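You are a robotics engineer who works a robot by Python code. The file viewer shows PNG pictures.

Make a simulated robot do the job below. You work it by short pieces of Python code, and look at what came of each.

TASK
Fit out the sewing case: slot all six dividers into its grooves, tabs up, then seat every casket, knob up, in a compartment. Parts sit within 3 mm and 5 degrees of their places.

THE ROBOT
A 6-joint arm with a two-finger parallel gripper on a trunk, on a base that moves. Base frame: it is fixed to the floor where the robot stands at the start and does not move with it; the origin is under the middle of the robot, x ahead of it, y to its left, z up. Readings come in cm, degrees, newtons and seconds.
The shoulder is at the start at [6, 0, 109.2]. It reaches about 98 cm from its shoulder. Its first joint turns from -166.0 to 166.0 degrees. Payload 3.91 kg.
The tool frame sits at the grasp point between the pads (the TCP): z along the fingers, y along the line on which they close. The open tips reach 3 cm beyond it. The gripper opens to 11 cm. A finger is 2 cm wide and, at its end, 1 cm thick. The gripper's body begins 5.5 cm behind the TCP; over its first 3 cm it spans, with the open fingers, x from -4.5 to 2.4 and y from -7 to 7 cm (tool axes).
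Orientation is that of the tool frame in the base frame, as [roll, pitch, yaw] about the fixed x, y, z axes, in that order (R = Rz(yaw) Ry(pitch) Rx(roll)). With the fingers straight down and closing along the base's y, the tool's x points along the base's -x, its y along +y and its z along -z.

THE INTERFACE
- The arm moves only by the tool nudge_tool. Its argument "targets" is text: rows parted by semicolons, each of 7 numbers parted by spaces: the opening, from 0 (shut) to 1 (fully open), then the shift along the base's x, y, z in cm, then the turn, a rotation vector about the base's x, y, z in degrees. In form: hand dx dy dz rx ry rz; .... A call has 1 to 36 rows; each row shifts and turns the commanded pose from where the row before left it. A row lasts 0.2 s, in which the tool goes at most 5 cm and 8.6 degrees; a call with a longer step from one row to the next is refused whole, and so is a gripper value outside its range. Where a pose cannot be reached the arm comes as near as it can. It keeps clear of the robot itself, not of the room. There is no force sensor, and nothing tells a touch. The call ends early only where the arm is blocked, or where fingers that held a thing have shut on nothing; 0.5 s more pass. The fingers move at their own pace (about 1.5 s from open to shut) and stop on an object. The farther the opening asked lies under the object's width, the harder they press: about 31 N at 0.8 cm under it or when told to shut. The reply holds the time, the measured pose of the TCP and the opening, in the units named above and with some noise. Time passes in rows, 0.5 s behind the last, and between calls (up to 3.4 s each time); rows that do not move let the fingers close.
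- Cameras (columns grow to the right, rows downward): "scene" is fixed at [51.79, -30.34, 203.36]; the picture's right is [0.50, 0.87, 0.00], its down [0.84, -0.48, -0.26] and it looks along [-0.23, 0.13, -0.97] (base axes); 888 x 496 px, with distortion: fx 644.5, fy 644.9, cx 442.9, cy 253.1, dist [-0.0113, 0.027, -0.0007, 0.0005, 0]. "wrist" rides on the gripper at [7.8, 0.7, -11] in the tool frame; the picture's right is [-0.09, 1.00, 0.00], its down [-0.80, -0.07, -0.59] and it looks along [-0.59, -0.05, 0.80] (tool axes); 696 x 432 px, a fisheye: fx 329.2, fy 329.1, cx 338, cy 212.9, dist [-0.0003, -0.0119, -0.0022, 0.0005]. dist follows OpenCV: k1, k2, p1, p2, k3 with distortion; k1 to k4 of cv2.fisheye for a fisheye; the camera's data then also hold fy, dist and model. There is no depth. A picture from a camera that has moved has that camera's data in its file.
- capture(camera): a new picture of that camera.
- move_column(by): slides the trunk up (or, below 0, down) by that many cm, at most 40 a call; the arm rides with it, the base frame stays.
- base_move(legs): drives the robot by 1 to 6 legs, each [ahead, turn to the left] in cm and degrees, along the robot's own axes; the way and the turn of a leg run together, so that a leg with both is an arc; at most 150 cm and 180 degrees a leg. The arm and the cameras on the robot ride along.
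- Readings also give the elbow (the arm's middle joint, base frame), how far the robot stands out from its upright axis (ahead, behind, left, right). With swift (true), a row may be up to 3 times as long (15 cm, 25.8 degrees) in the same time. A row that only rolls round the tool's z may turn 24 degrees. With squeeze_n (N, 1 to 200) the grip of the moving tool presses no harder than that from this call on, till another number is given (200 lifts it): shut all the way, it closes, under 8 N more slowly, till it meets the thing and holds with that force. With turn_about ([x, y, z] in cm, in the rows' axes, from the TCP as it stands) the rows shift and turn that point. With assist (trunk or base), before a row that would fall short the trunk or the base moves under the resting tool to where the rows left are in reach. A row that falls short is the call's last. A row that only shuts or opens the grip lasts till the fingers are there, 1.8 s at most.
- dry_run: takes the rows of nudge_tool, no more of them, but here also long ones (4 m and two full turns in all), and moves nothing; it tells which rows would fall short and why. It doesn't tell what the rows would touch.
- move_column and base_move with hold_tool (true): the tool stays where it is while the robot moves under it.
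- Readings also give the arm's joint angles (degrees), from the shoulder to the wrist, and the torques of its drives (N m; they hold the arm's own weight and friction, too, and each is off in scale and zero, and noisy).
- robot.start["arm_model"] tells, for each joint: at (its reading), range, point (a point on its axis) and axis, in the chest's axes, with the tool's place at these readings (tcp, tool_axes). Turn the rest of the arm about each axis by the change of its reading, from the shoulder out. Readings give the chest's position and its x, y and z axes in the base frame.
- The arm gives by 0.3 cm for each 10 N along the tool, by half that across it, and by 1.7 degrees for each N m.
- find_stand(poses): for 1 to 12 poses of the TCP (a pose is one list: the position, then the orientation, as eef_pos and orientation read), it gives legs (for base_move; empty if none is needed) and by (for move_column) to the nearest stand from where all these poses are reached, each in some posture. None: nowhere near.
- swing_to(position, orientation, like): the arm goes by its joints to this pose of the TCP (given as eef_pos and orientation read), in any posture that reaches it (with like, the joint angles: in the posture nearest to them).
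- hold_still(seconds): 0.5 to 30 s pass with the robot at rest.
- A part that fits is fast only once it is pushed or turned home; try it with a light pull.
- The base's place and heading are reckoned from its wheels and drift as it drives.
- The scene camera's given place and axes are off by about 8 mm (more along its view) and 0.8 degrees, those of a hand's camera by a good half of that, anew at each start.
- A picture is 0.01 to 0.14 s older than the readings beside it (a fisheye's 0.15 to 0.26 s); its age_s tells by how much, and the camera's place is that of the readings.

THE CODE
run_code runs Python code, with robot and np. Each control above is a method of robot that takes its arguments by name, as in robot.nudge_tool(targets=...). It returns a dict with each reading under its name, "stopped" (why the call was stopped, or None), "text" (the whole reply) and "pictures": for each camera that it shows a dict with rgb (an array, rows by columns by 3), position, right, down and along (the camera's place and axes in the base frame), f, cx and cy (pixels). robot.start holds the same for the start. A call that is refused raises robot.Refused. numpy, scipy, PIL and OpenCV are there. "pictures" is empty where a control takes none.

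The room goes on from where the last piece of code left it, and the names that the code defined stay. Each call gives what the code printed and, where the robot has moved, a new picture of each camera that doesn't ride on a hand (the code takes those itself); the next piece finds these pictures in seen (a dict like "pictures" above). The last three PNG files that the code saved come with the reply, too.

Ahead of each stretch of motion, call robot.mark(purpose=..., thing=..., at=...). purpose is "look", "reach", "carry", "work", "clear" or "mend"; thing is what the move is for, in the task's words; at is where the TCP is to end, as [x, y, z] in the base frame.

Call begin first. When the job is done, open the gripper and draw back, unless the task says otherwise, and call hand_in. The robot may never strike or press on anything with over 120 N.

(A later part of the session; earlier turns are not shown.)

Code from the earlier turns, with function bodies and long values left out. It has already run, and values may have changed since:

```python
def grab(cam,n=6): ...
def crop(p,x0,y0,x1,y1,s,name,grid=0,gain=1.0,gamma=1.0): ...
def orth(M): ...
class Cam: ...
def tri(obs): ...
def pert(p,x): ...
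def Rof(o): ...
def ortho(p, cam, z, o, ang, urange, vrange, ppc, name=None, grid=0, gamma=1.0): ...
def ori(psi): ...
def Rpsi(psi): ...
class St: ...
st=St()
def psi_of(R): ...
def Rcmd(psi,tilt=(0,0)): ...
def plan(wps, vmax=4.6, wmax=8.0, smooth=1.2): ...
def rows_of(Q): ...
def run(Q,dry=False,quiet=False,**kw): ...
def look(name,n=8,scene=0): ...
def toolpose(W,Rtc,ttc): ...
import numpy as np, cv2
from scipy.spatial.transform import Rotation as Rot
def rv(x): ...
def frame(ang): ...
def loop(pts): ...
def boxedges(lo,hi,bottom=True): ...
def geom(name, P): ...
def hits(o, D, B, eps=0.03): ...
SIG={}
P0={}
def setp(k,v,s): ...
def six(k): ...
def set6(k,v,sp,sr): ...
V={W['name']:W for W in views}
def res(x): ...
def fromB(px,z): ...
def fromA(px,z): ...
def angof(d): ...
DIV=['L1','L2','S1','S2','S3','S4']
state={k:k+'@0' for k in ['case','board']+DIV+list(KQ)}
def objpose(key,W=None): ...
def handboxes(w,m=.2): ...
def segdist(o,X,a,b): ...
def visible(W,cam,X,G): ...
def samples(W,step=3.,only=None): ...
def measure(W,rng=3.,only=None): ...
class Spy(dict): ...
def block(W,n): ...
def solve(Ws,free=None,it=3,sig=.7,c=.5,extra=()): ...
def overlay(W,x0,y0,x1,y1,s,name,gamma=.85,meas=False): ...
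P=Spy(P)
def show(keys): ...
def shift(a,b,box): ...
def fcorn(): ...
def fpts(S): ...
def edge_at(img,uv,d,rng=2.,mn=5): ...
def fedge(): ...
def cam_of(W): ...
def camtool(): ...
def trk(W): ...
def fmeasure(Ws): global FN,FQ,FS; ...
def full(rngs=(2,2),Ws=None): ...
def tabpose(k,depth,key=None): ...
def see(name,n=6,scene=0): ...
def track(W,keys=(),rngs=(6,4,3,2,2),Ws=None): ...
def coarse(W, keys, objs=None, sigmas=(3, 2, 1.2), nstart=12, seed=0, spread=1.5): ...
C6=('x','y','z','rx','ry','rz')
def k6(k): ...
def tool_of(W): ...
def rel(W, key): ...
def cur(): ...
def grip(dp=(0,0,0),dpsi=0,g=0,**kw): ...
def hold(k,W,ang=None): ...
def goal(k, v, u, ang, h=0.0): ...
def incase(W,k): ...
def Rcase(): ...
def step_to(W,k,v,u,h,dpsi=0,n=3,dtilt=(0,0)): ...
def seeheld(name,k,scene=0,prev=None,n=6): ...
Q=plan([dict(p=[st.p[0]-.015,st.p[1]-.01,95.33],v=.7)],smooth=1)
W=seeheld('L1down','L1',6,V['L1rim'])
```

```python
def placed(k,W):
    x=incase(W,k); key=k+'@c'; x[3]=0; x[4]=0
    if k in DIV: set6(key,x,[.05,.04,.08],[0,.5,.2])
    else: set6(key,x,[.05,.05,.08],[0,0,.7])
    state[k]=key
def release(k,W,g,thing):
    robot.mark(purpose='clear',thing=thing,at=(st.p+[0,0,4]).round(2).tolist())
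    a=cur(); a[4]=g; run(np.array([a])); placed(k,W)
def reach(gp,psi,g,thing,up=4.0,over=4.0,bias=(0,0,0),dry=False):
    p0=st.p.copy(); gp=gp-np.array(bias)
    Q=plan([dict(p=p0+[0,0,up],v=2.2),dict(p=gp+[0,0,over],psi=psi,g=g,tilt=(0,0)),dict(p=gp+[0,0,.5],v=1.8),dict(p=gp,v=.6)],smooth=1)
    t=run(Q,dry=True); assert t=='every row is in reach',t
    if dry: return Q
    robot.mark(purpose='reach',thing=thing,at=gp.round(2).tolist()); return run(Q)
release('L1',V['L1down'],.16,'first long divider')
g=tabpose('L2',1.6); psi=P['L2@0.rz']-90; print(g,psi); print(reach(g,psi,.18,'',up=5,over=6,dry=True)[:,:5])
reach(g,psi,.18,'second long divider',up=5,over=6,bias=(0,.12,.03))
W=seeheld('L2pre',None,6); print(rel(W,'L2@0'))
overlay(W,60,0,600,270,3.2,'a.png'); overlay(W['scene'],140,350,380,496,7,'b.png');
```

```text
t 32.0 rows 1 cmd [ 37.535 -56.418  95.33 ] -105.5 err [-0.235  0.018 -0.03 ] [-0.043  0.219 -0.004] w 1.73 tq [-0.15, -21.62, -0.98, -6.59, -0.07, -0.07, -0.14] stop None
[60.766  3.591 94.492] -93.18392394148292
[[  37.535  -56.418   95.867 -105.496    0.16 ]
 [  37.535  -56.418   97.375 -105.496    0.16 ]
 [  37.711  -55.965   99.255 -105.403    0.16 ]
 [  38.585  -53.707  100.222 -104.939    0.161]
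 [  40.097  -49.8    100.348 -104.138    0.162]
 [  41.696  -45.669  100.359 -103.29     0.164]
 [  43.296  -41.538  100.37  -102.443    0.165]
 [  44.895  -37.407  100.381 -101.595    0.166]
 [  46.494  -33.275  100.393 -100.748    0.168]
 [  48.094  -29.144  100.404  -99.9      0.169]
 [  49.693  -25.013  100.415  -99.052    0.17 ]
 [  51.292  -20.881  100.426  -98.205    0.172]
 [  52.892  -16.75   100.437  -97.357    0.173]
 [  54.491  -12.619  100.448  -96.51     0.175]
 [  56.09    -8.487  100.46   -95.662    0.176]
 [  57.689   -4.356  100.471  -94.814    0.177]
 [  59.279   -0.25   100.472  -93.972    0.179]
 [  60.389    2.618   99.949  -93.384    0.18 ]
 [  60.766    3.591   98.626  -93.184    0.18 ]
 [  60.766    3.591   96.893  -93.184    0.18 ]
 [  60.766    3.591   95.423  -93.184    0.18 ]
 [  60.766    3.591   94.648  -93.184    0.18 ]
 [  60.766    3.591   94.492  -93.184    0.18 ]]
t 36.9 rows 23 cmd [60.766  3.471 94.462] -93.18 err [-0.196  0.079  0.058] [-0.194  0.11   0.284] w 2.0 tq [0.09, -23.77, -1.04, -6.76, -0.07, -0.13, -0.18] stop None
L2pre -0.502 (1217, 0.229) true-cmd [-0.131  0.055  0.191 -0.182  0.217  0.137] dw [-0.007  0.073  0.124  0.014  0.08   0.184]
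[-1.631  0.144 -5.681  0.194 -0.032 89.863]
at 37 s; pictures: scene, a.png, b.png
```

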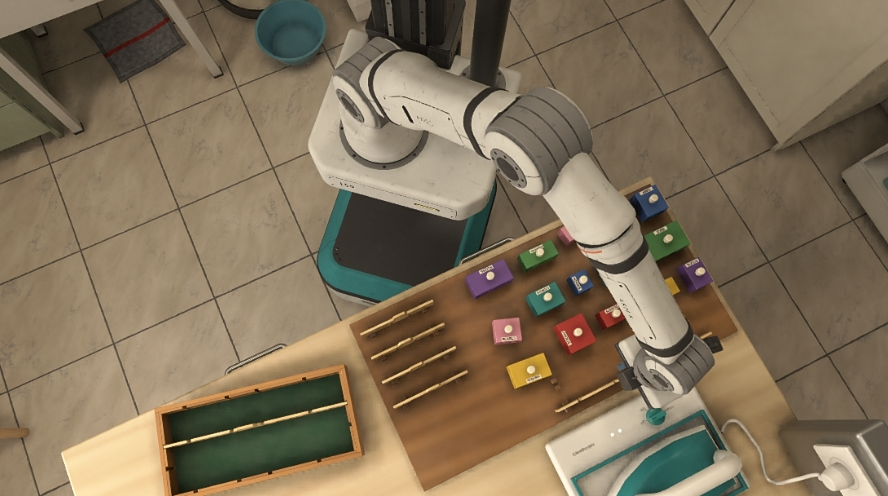

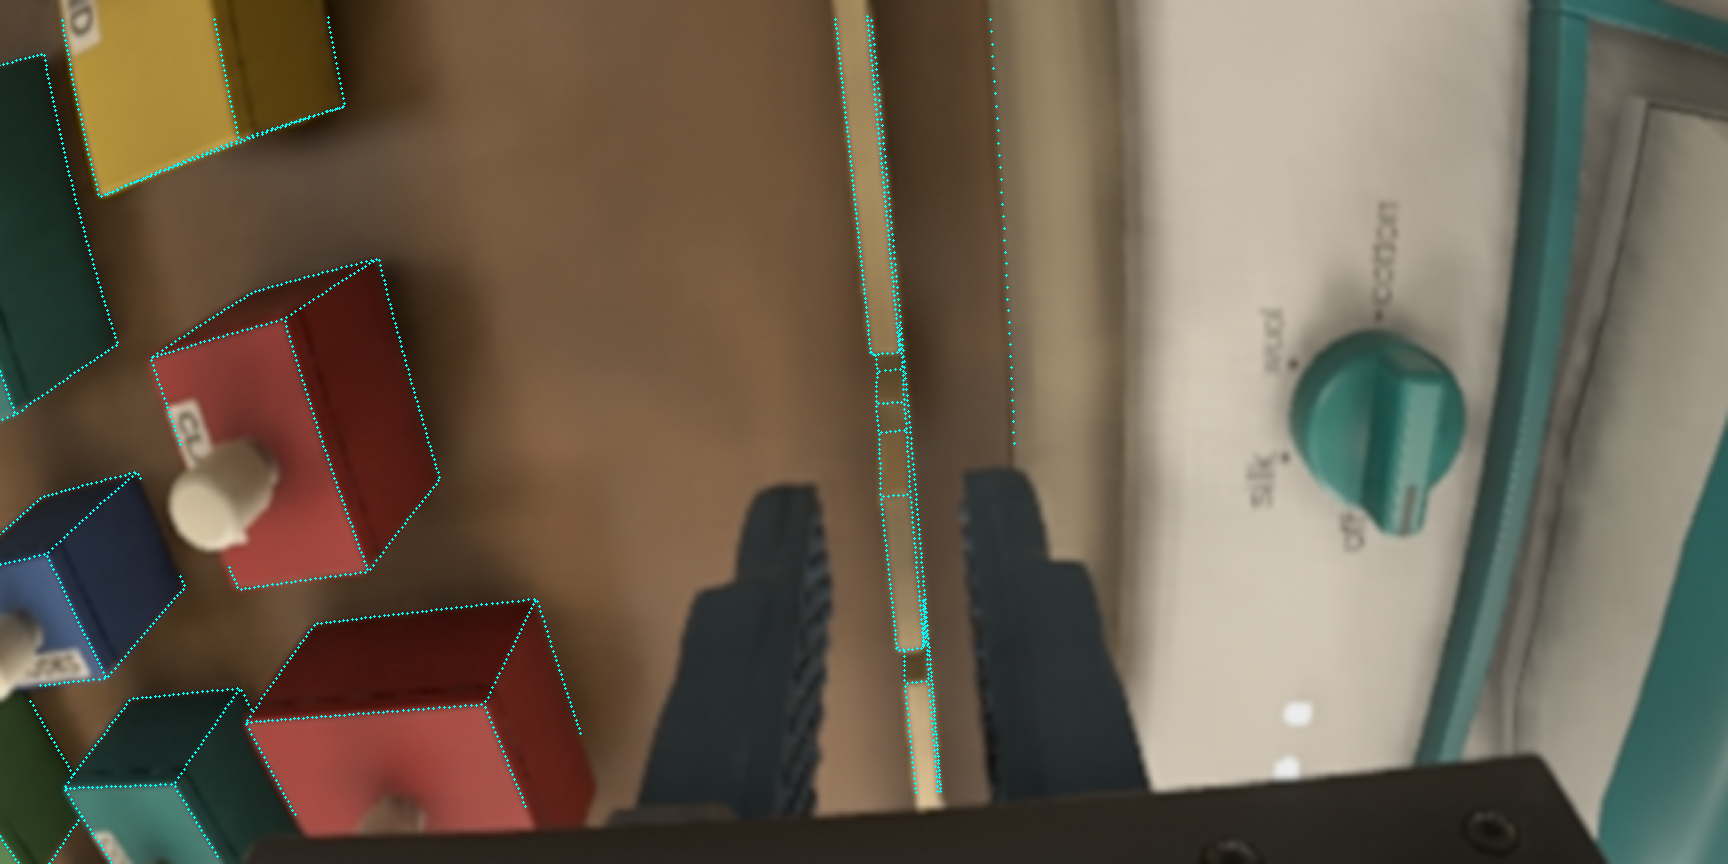

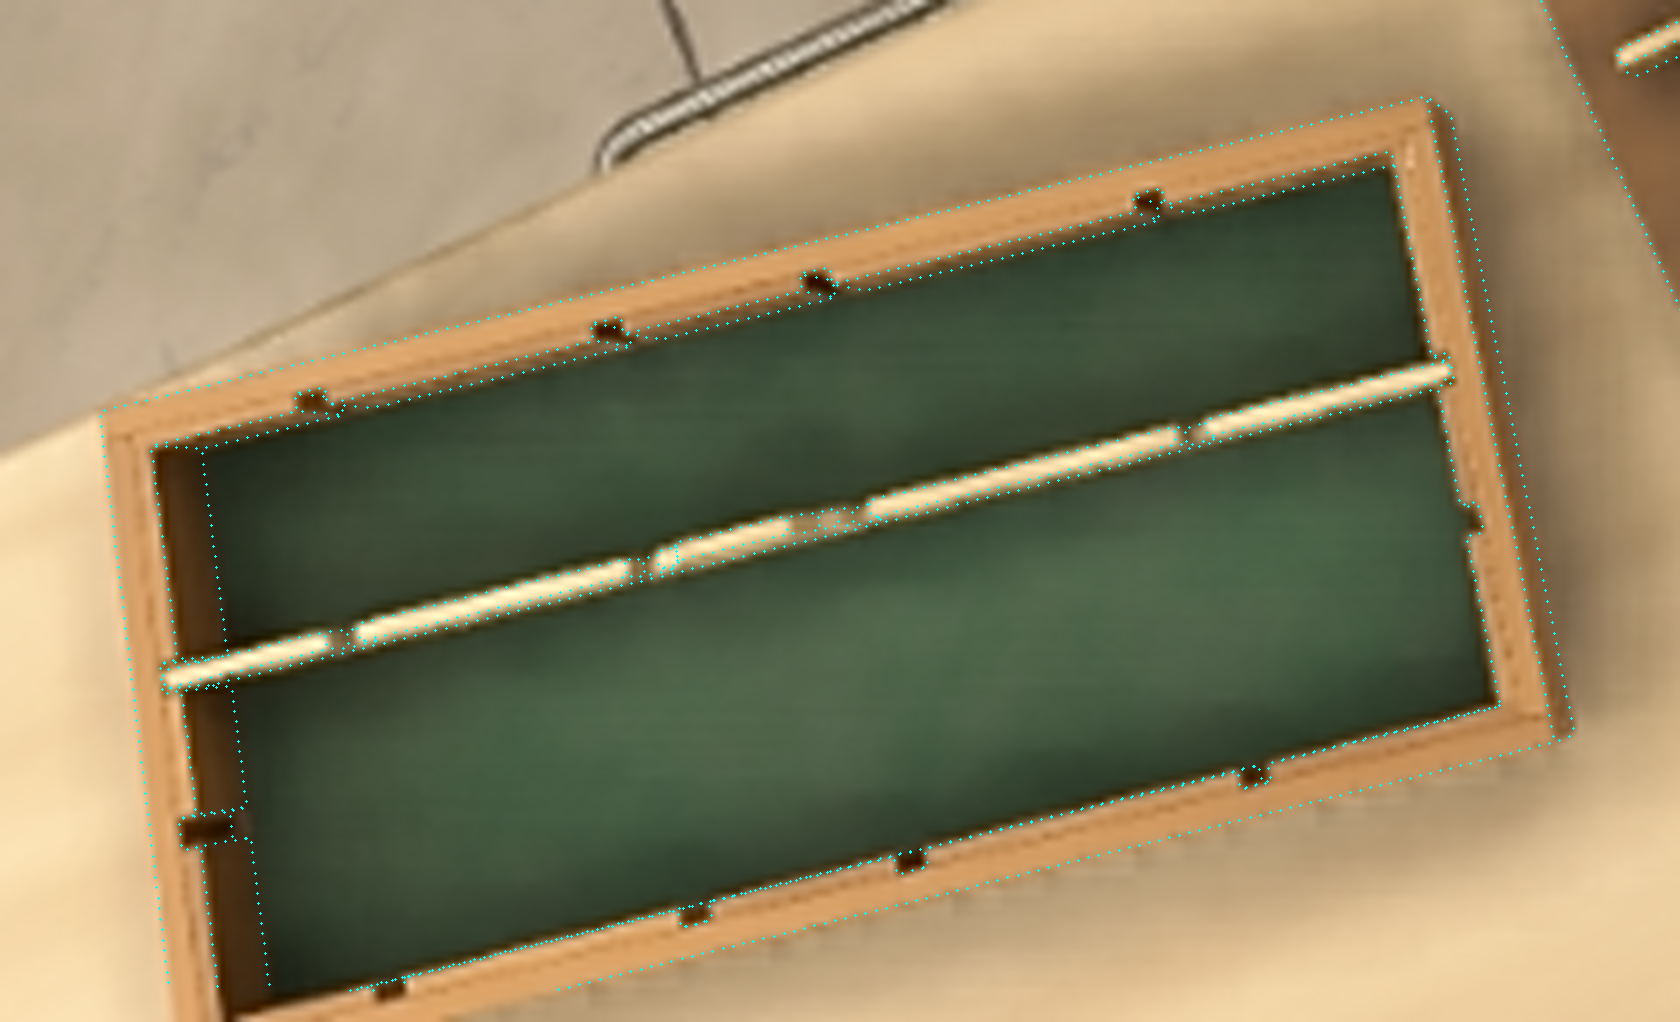

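```python
def bias_at(psi):
    return np.array([-.04,.09,.04])+frame(psi)@[.07,-.10,0]
def carry(k,v,u,ang,thing,h=.6,up=7.5,over=3.6,dry=False,bias=None):
    g,psi=goal(k,v,u,ang,P['Hc']+h); p0=st.p.copy()
    if thing[1] is not None: psi+=360*np.round((thing[1]-psi)/360)
    g=g-(bias_at(psi) if bias is None else bias)
    Q=plan([dict(p=p0+[0,0,1.8],v=1.2),dict(p=p0+[0,0,up],v=3),dict(p=g+[0,0,over],psi=psi),dict(p=g+[0,0,.4],v=1.8),dict(p=g,v=.45)],smooth=1)
    t=run(Q,dry=True); assert t=='every row is in reach',t
    if dry: return Q
    robot.mark(purpose='carry',thing=thing[0],at=(g-[0,0,P['Hc']+h]).round(2).tolist()); return run(Q)
V['L2pre_s']=V['L2pre']['scene']; print(full((2,2)),six('L1@c'))
W=V['L2pre']; x=rel(W,'L2@0'); print(x); dp=frame(st.psi)@[0,x[1],-.1]
grip(dp)
W=seeheld('L2grip',None,0,W); print(rel(W,'L2@0'))
key=hold('L2',W); W['state']=dict(state); print(track(W,[key],(2,2)),six(key))
assert .2<st.last['width']<.5
carry('L2',P['v1'],0,0,('second long divider',-105),h=.75,bias=np.array([-.17,-.04,-.02]))
W=seeheld('L2over','L2',8,V['L1rim']); print(incase(W,'L2'),six('L2@h'),P['v1'])
overlay(W,100,0,520,250,4,'a.png'); overlay(W['scene'],275,395,365,445,18,'b.png');
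```

```text
(22501, 0.128) [-1.227 -0.014  0.117  0.     0.042  0.017]
[-1.627  0.138 -5.669  0.241  0.103 89.886]
t 37.8 rows 2 cmd [60.903  3.463 94.362] -93.18 err [-0.123  0.157  0.088] [-0.194  0.11   0.284] w 0.32 tq [-0.19, -23.55, -0.95, -6.9, -0.08, -0.03, -0.13] stop None
L2grip -0.491 (1192, 0.195) true-cmd [-0.096  0.082  0.067 -0.254  0.164  0.152] dw [ 0.037  0.088  0.    -0.139 -0.029  0.139]
[-1.576 -0.001 -5.439  0.263  0.14  89.855]
(1188, 0.189) [-1.567  0.011 -5.435  0.291 -0.012 89.864]
t 42.4 rows 22 cmd [ 40.963 -57.233  98.959] -105.34 err [-0.113  0.183  0.091] [0.079 0.289 0.241] w 0.32 tq [-0.54, -22.66, -0.91, -7.11, -0.07, -0.08, -0.12] stop None
L2over -0.499 (1111, 0.185) true-cmd [-0.171 -0.064  0.3    0.164  0.501 -0.007] dw [ 0.024 -0.079  0.169 -0.012  0.216  0.021]
[ 2.212 -0.031  4.064  0.34   0.535  0.033] [-1.557  0.011 -5.437  0.315  0.008 89.904] 2.2560207078273993
at 42 s; pictures: scene, a.png, b.png
```

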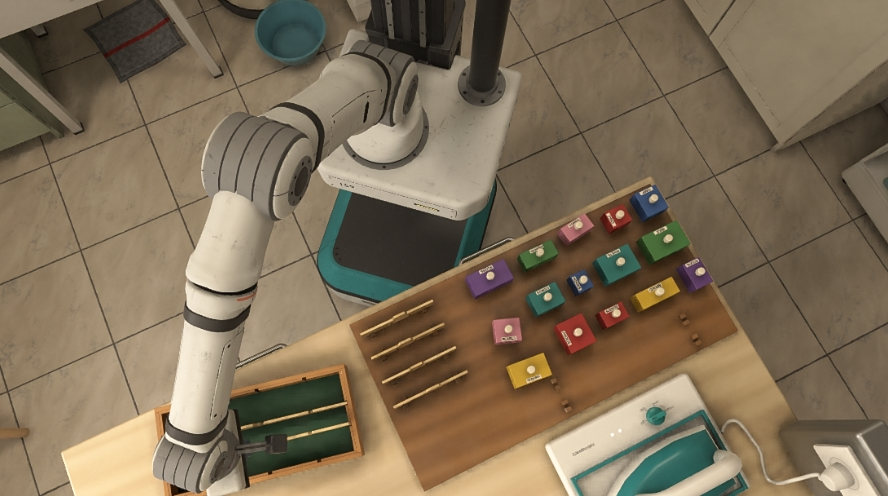

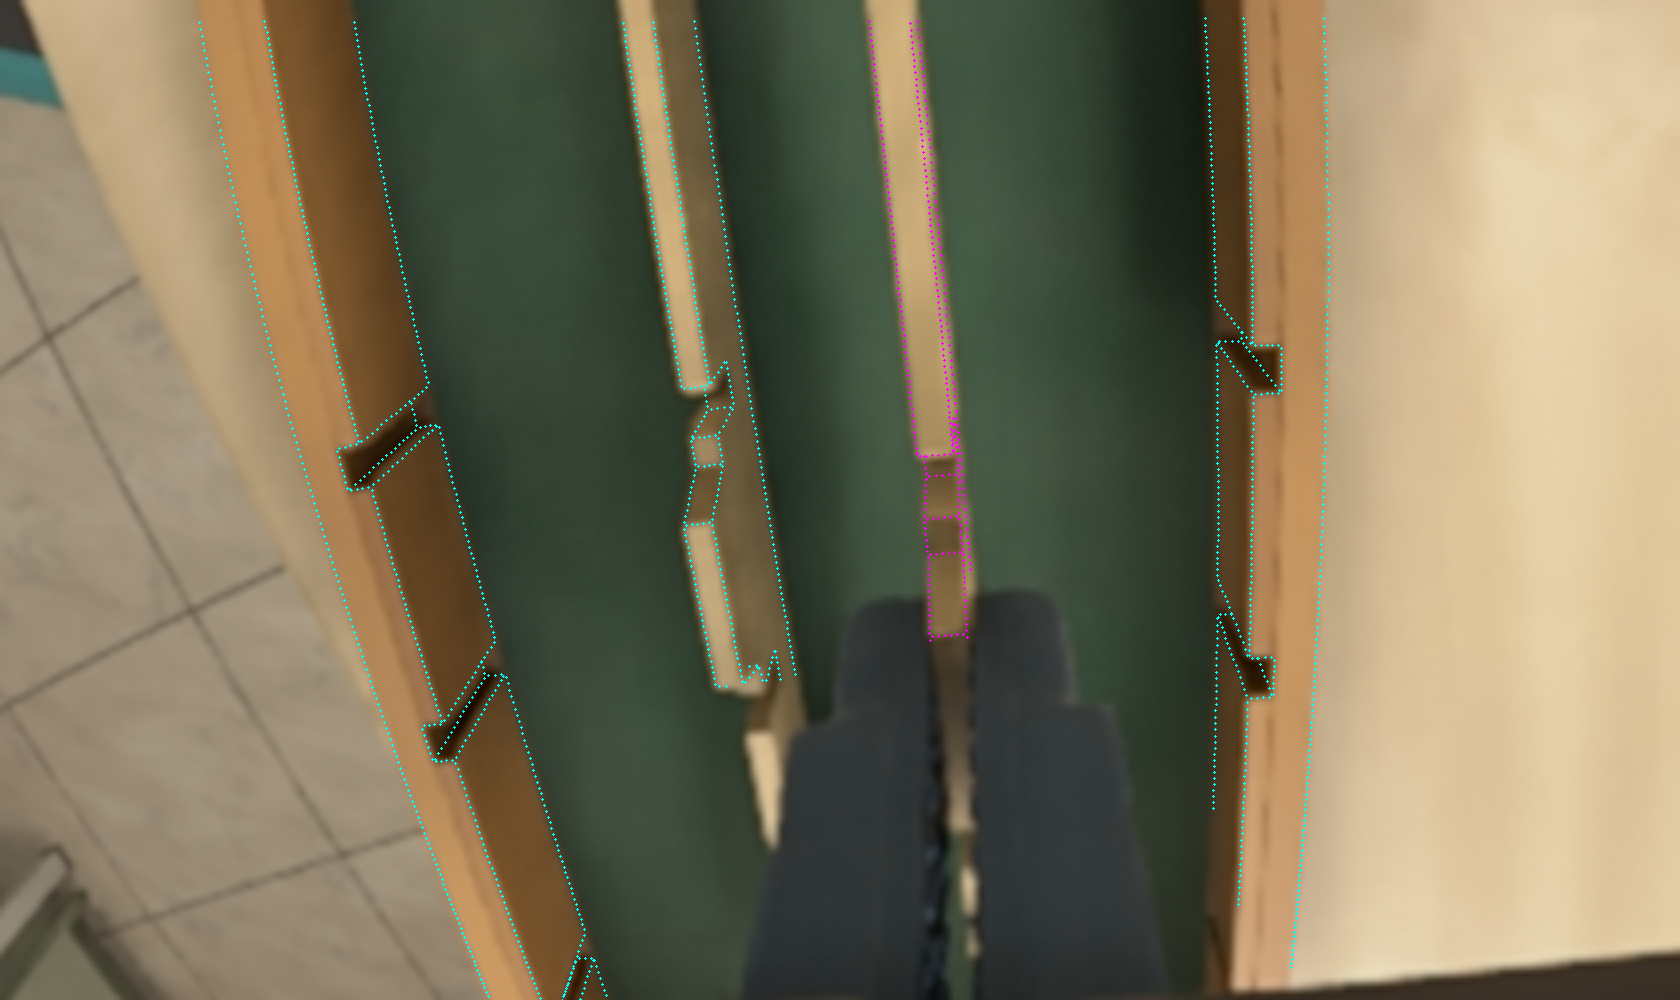

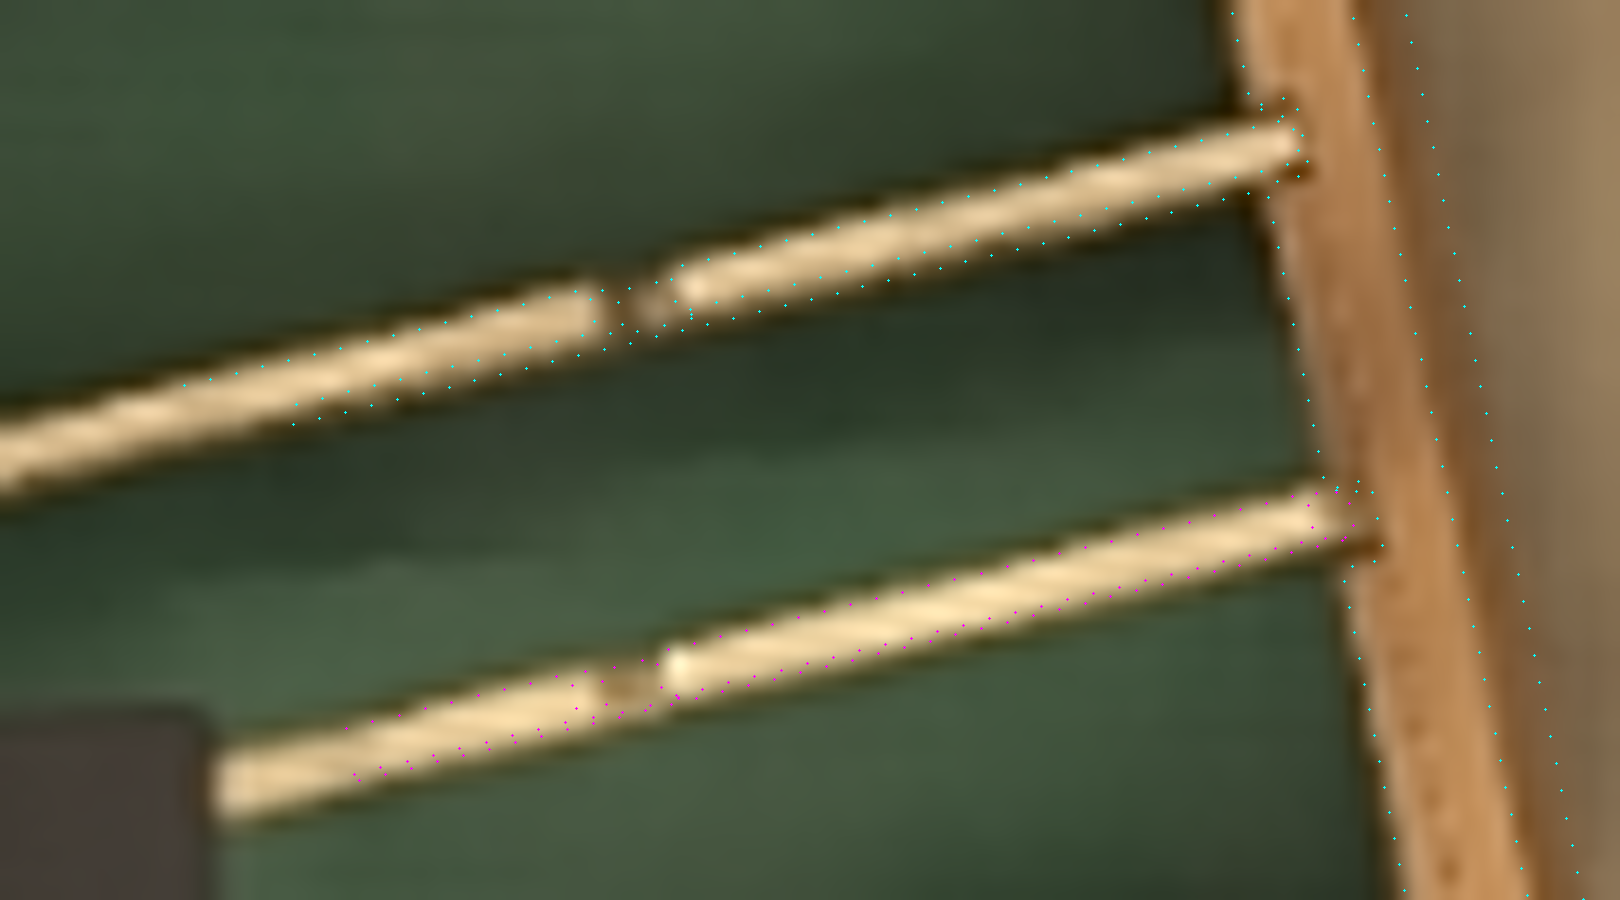

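```python
_plan=plan
def settle(Q): return np.r_[Q,Q[-1:]]
W=V['L2over']; x=incase(W,'L2'); d=Rcase()@[P['v1']-x[0]-.01,-x[1],0]
Q=plan([dict(p=st.p+d+[0,0,-.45],tilt=(-.05,-.2),v=.5)],smooth=.5); run(settle(Q))
W=seeheld('L2rim','L2',8,V['L1rim']); print(incase(W,'L2'),six('L2@h'))
V['L2rim_s']=W['scene']; print(full((2,))); print(incase(W,'L2'),six('L2@h'),P['v0'],P['v1'],six('L1@c'))
overlay(W['scene'],275,395,365,445,18,'b.png');
```

```text
t 43.4 rows 3 cmd [ 41.004 -57.212  98.509] -105.34 err [-0.034  0.132 -0.009] [0.128 0.49  0.241] w 0.32 tq [0.33, -22.09, -1.01, -7.56, 0.04, 0.03, -0.18] stop None
L2rim -0.501 (1121, 0.177) true-cmd [-0.069  0.037 -0.054  0.168  0.723  0.01 ] dw [ 0.064  0.08  -0.052  0.039  0.156  0.056]
[2.316 0.12  3.259 0.293 0.534 0.043] [-1.557  0.011 -5.437  0.319 -0.001 89.898]
(28352, 0.129)
[2.307 0.122 3.259 0.279 0.349 0.026] [-1.562  0.011 -5.439  0.3   -0.025 89.878] -1.2573663536483943 2.254906371786771 [-1.216 -0.015  0.13   0.    -0.219  0.028]
at 43 s; pictures: scene, b.png
```

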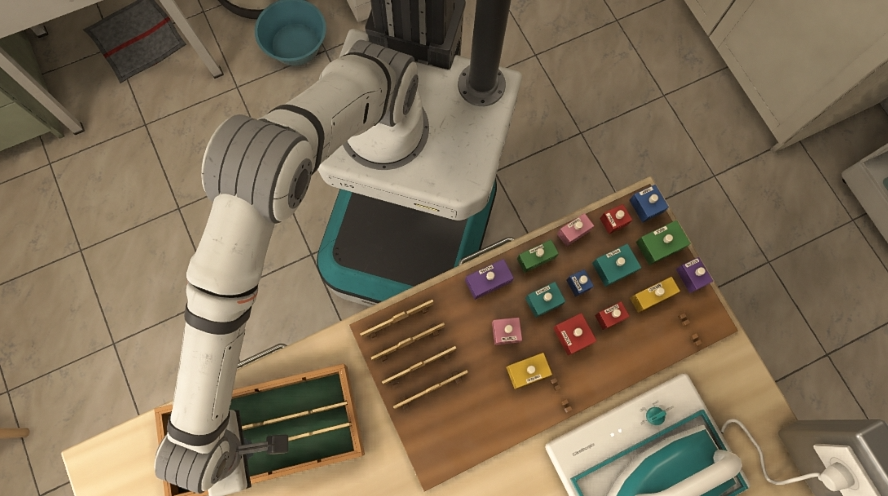

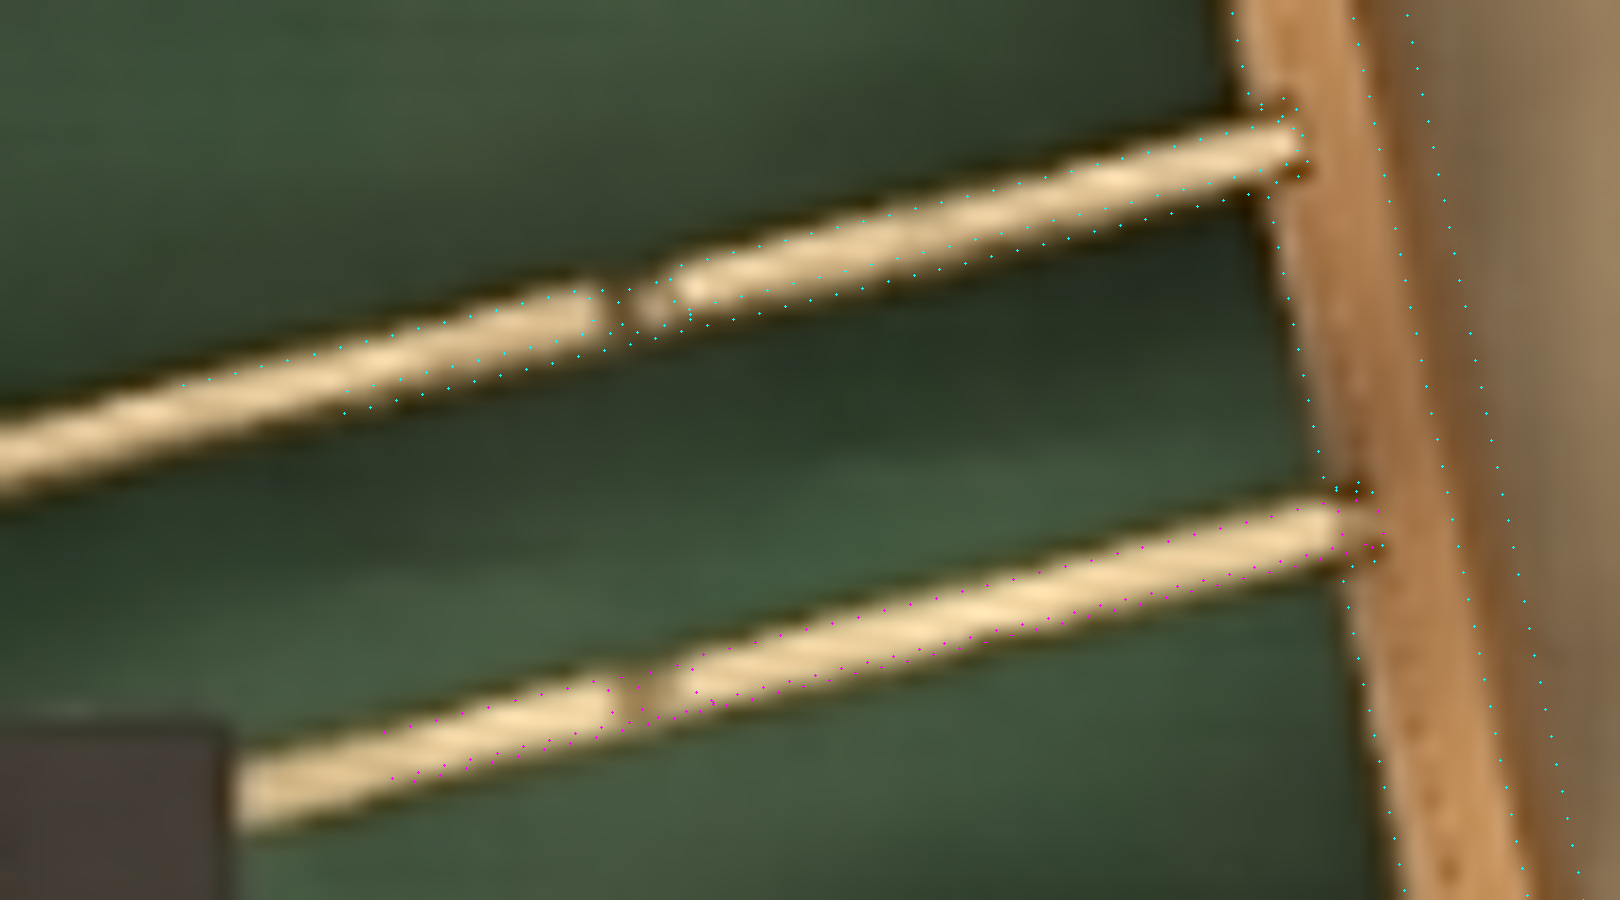

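```python
W=V['L2rim']; x=incase(W,'L2'); d=Rcase()@[P['v1']-x[0],-x[1]+.01,0]
a=cur(); a[:3]+=d+[0,0,-.08]; run(np.array([a,a]))
W=seeheld('L2rim2','L2',8,V['L2rim']); print(incase(W,'L2'),six('L2@h'))
overlay(W['scene'],275,395,365,445,18,'b.png');
```

```text
t 43.9 rows 2 cmd [ 40.924 -57.306  98.429] -105.34 err [-0.064  0.026  0.031] [0.128 0.49  0.241] w 0.32 tq [0.03, -22.12, -0.92, -7.35, 0.01, -0.04, -0.18] stop None
L2rim2 -0.508 (1125, 0.158) true-cmd [-0.034  0.061 -0.     0.17   0.557 -0.004] dw [ 0.098  0.13  -0.018 -0.009  0.074  0.078]
[2.312 0.053 3.231 0.331 0.38  0.048] [-1.562  0.011 -5.437  0.311  0.004 89.911]
at 44 s; pictures: scene, b.png
```

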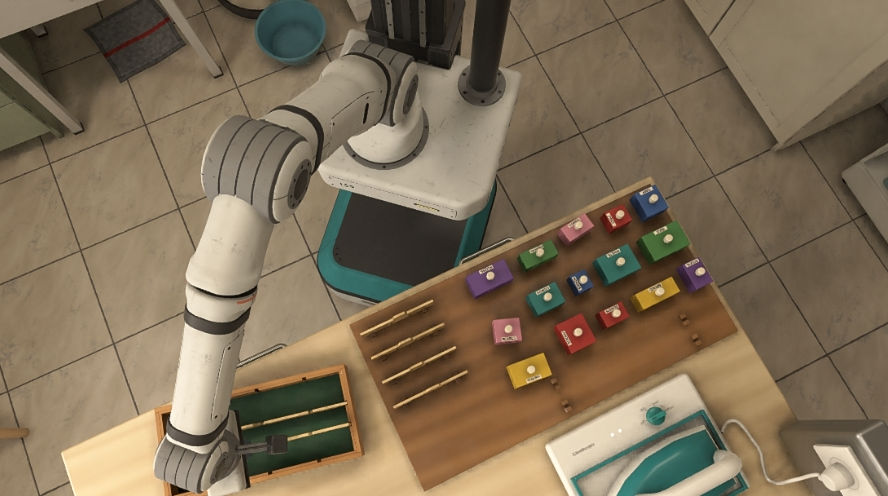

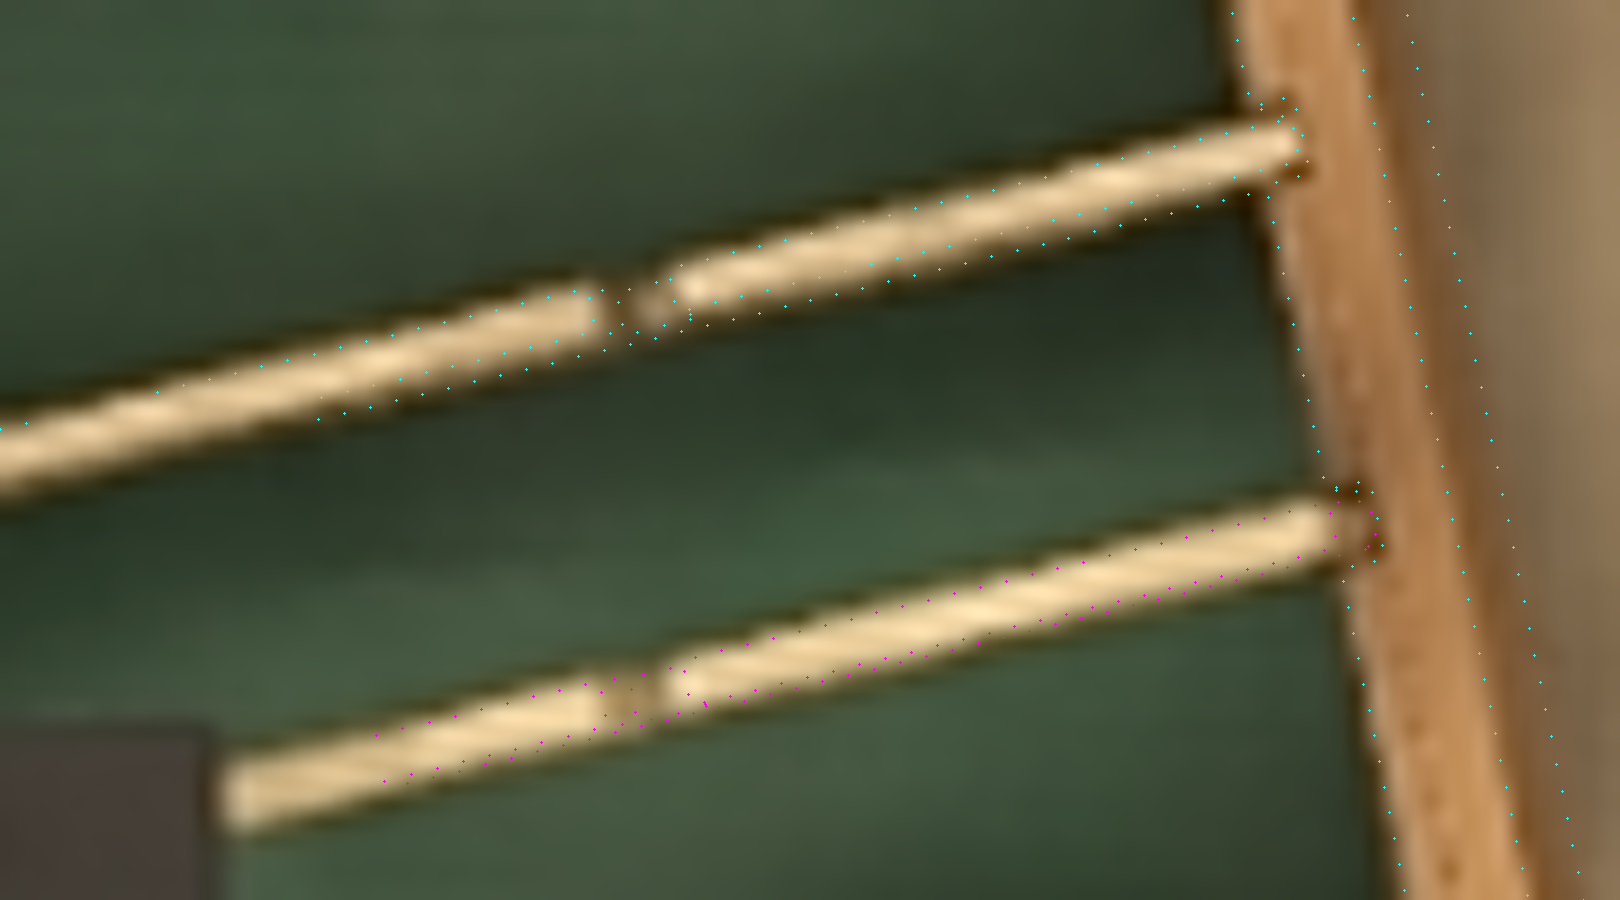

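```python
def rest(t=.5):
    r=robot.hold_still(seconds=t); st.last=r; print('rest t',r['time'],np.array(r['eef_pos'])-st.p,r['joint torques']); return r
rest(); W=seeheld('L2rim3','L2',0,V['L2rim']); print(incase(W,'L2'),six('L2@h'))
```

```text
rest t 44.4 [-0.054  0.036  0.031] [-0.1, -22.59, -1.07, -7.14, -0.06, -0.03, -0.14]
L2rim3 -0.503 (1114, 0.148) true-cmd [-0.068 -0.038 -0.039  0.153  0.538 -0.008] dw [ 0.063  0.024 -0.059 -0.007  0.06   0.072]
[ 2.308 -0.054  3.192  0.32   0.349  0.038] [-1.562  0.011 -5.437  0.311 -0.004 89.905]
at 44 s; pictures: scene
```

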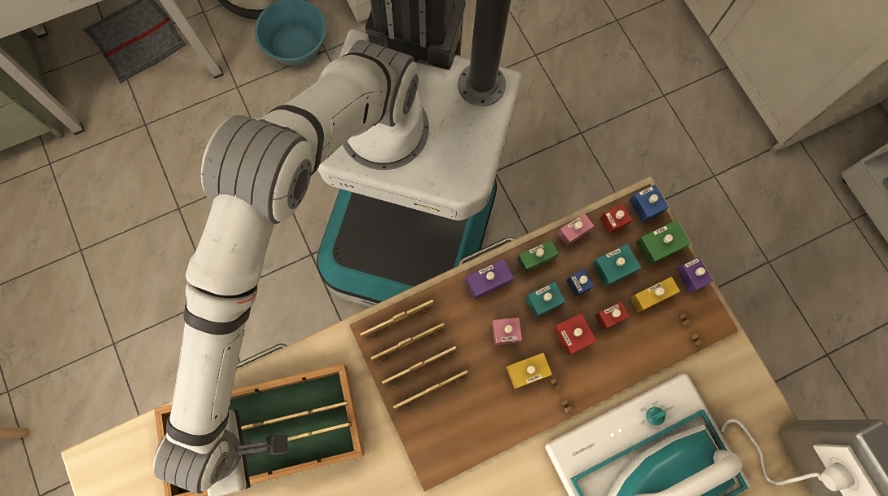

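```python
d=Rcase()@[-.035,.025,0]
Q=plan([dict(p=st.p+d+[0,0,-.15],v=.4),dict(p=st.p+d+[0,0,-1.3],v=.6)],smooth=.7); run(settle(Q))
for c,s_ in zip(C6,[.05,.03,.05,1,.2,.15]): SIG['L2@h.'+c]=s_
W=seeheld('L2half','L2',6,V['L2rim3']); print(incase(W,'L2'),six('L2@h'))
overlay(W,100,0,520,250,4,'a.png'); overlay(W['scene'],275,395,365,445,18,'b.png');
```

```text
t 45.6 rows 5 cmd [ 40.897 -57.272  97.129] -105.34 err [ 0.133  0.072 -0.099] [0.129 0.489 0.141] w 0.32 tq [-0.78, -22.24, -0.93, -7.15, -0.07, -0.07, -0.16] stop None
L2half -0.522 (1139, 0.152) true-cmd [-0.065 -0.024  0.037  0.157  0.584 -0.027] dw [-0.106  0.038  0.044  0.011  0.089 -0.009]
[ 2.272 -0.022  1.966  0.241  0.378 -0.04 ] [-1.554  0.015 -5.439  0.241 -0.02  89.845]
at 46 s; pictures: scene, a.png, b.png
```

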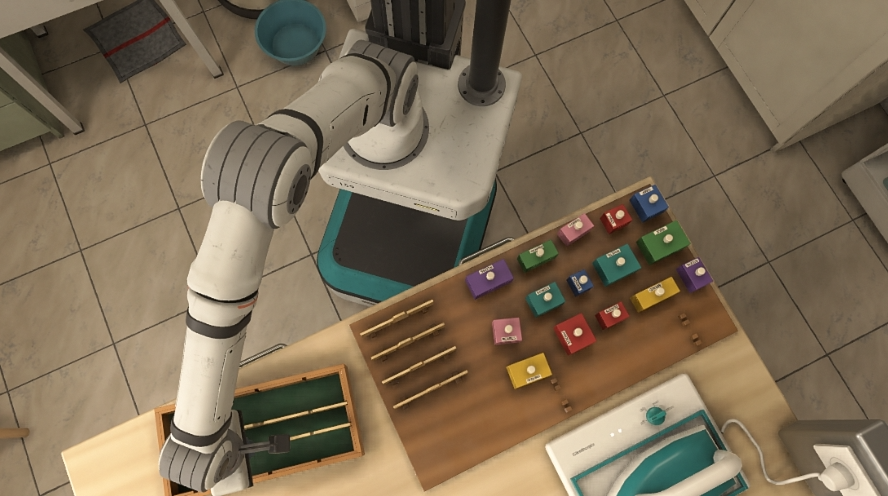

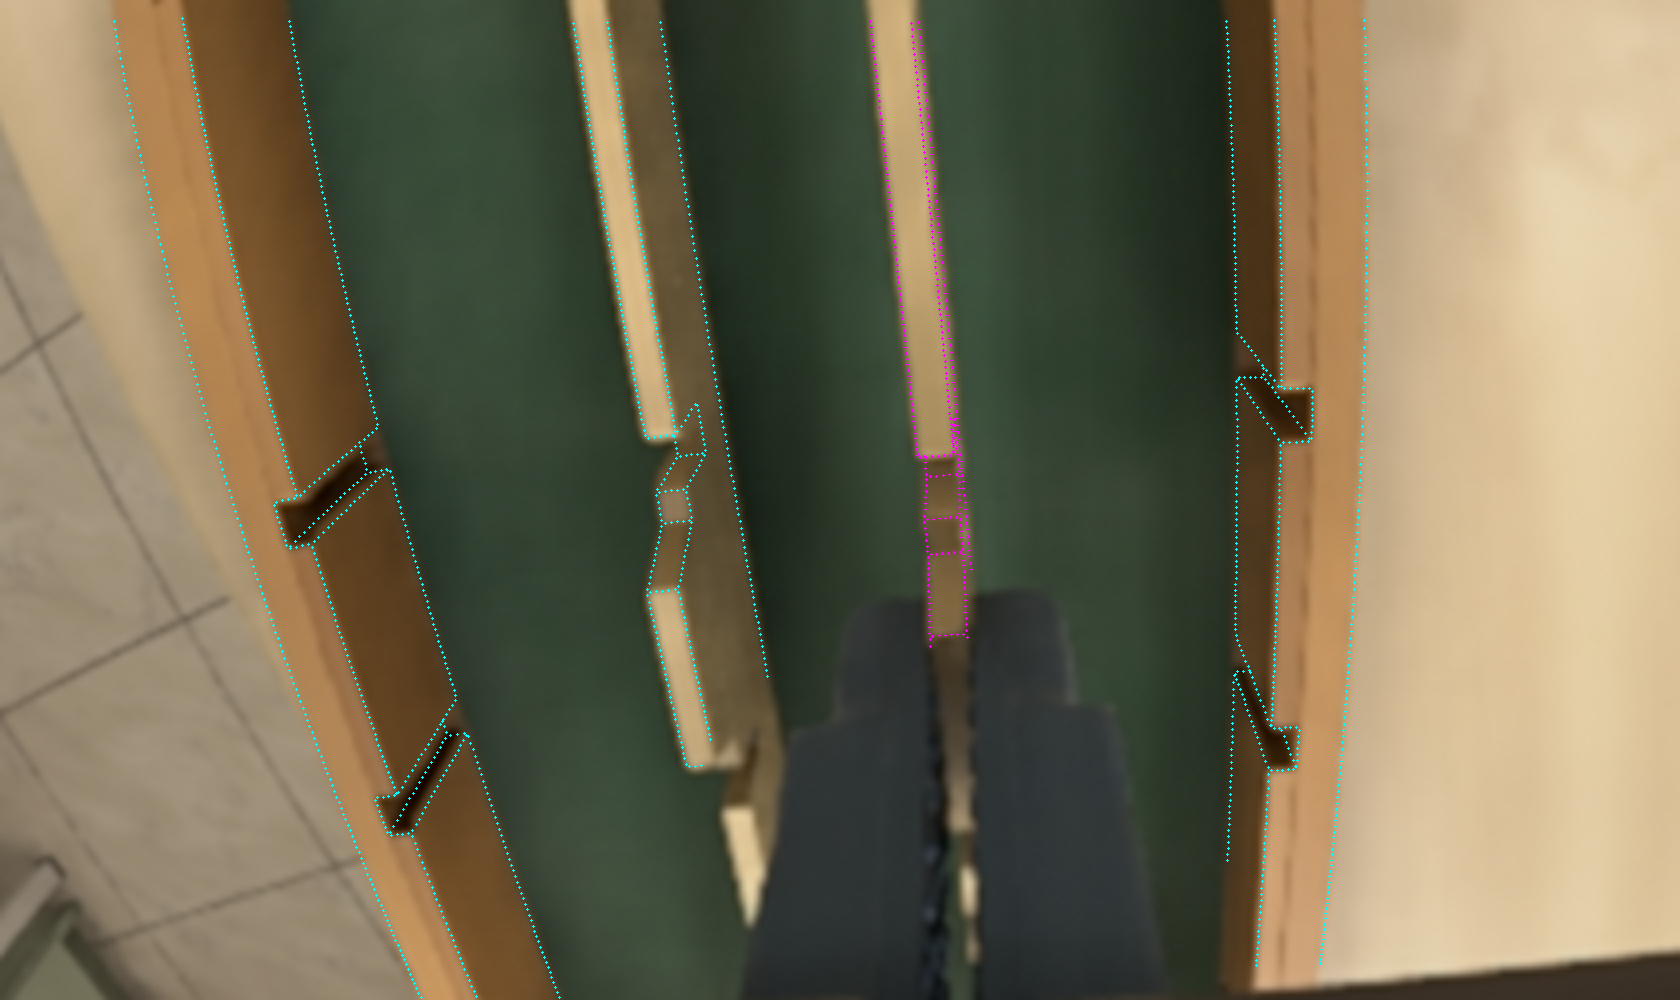

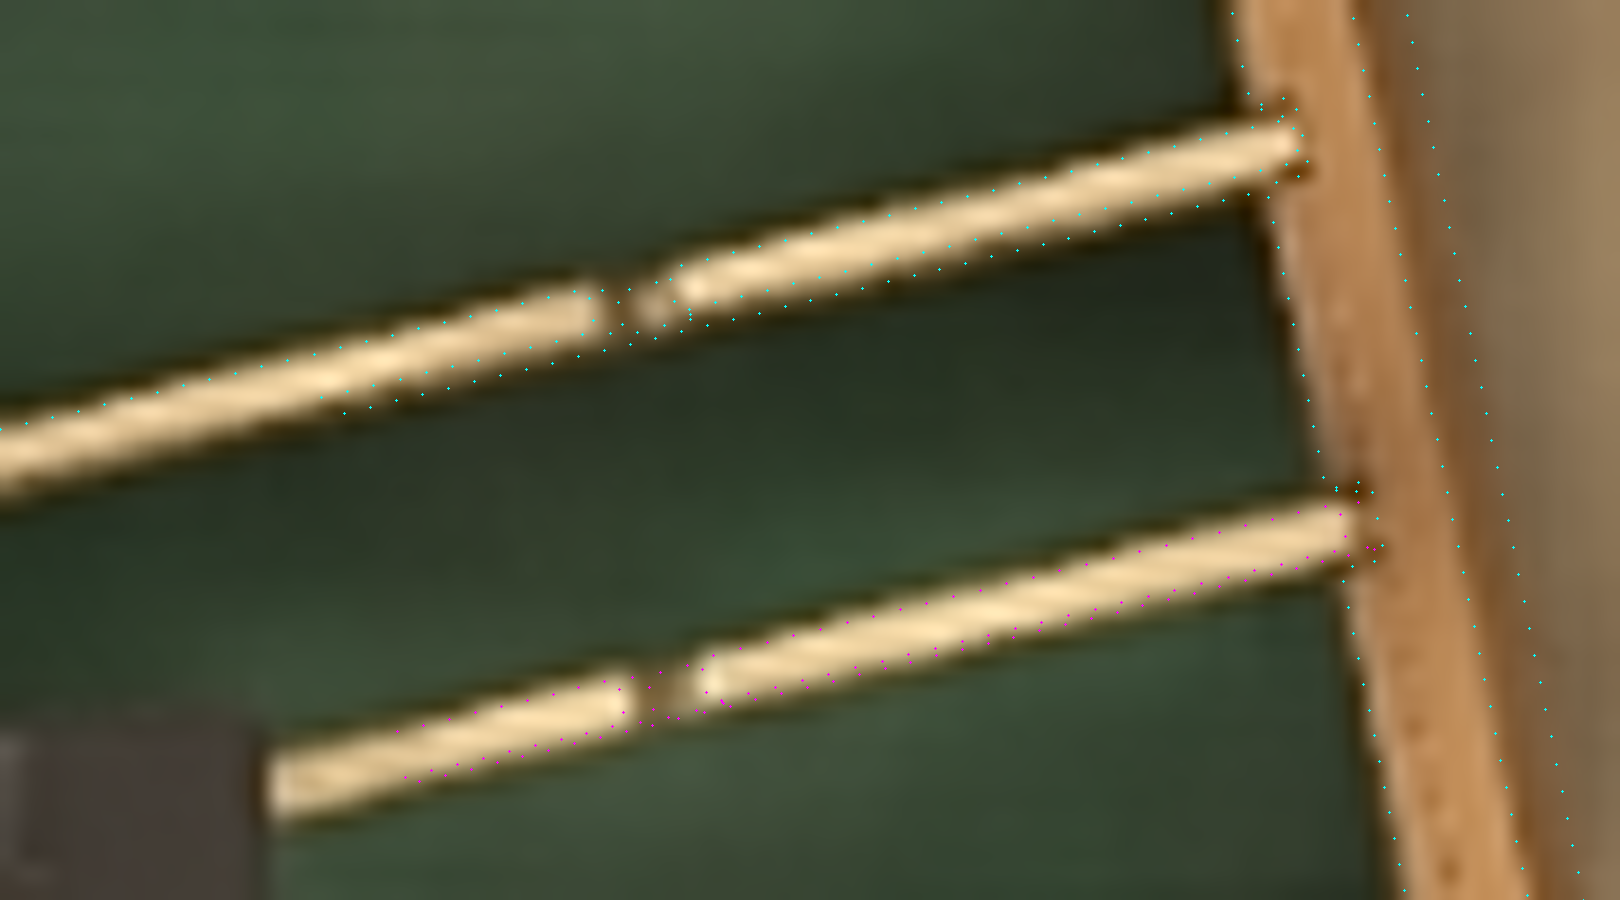

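```python
tq0=st.last['joint torques'][1]
Q=plan([dict(p=[st.p[0]-.01,st.p[1]+.015,95.25],v=.7)],smooth=1); run(Q)
W=seeheld('L2down','L2',0,V['L2half']); x=incase(W,'L2'); print(x,six('L2@h'))
assert x[2]<.22 and abs(x[3])<.8
release('L2',W,.15,'second long divider')
def reach(gp,psi,g,thing,up=4.5,over=4.5,bias=None,dry=False):
    p0=st.p.copy(); gp=gp-(bias_at(psi) if bias is None else np.array(bias))
    Q=settle(plan([dict(p=p0+[0,0,up],v=2.2),dict(p=gp+[0,0,over],psi=psi,g=g,tilt=(0,0)),dict(p=gp+[0,0,.5],v=1.8),dict(p=gp,v=.6)],smooth=1))
    t=run(Q,dry=True); assert t=='every row is in reach',t
    if dry: return Q
    robot.mark(purpose='reach',thing=thing,at=gp.round(2).tolist()); return run(Q)
g=tabpose('S2',1.5); psi=P['S2@0.rz']+90-360; print(g,psi)
reach(g,psi,.17,'first short divider')
W=seeheld('S2pre',None,6); print(rel(W,'S2@0'))
overlay(W,60,0,600,270,3.2,'a.png'); overlay(W['scene'],140,350,380,496,7,'b.png');
```

```text
t 46.8 rows 5 cmd [ 40.887 -57.257  95.25 ] -105.34 err [ 0.123 -0.053  0.15 ] [-0.187  0.472  0.04 ] w 0.32 tq [-0.4, -21.57, -1.0, -6.55, -0.12, -0.07, -0.04] stop None
L2down -0.535 (1177, 0.149) true-cmd [-0.069 -0.007  0.275  0.155  0.627 -0.012] dw [ 0.083 -0.028  0.053  0.142  0.055  0.069]
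[2.244 0.002 0.324 0.24  0.418 0.004] [-1.553  0.012 -5.439  0.253 -0.021 89.875]
Traceback (most recent call last):
  File "code35", line 5, in <module>
    assert x[2]<.22 and abs(x[3])<.8
           ^^^^^^^^^^^^^^^^^^^^^^^^^
AssertionError
at 47 s; pictures: scene
```

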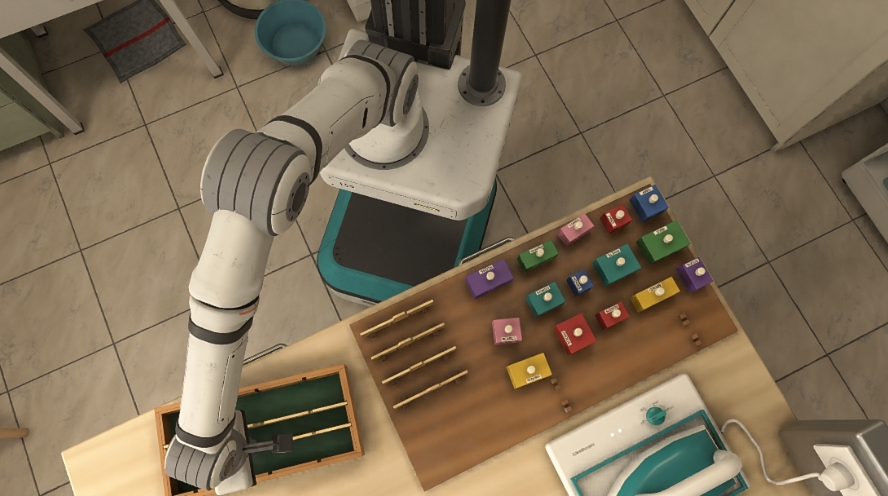

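```python
release('L2',W,.15,'second long divider')
P['L2@c.z']=P0['L2@c.z']=.13; SIG['L2@c.z']=.2
def seeafter(name,k,prev,scene=0):
    W=seeheld(name,None,scene,prev); o=track(W,[state[k]],(3,2,2)); print(' placed',k,o,six(state[k])); return W
W=seeafter('L2rel','L2',V['L2half'])
overlay(W,100,0,520,250,4,'a.png');
```

```text
t 47.3 rows 1 cmd [ 40.887 -57.257  95.25 ] -105.34 err [-0.087  0.197  0.04 ] [0.366 0.217 0.042] w 1.62 tq [0.21, -22.12, -1.04, -7.13, 0.03, 0.05, -0.19] stop None
L2rel -0.56 (1148, 0.163) true-cmd [-0.161  0.    -0.041  0.279  0.266 -0.1  ] dw [-0.048 -0.078 -0.051 -0.156  0.085  0.113]
 placed L2 (1152, 0.124) [ 2.253  0.     0.173  0.     0.345 -0.012]
at 47 s; pictures: scene, a.png
```

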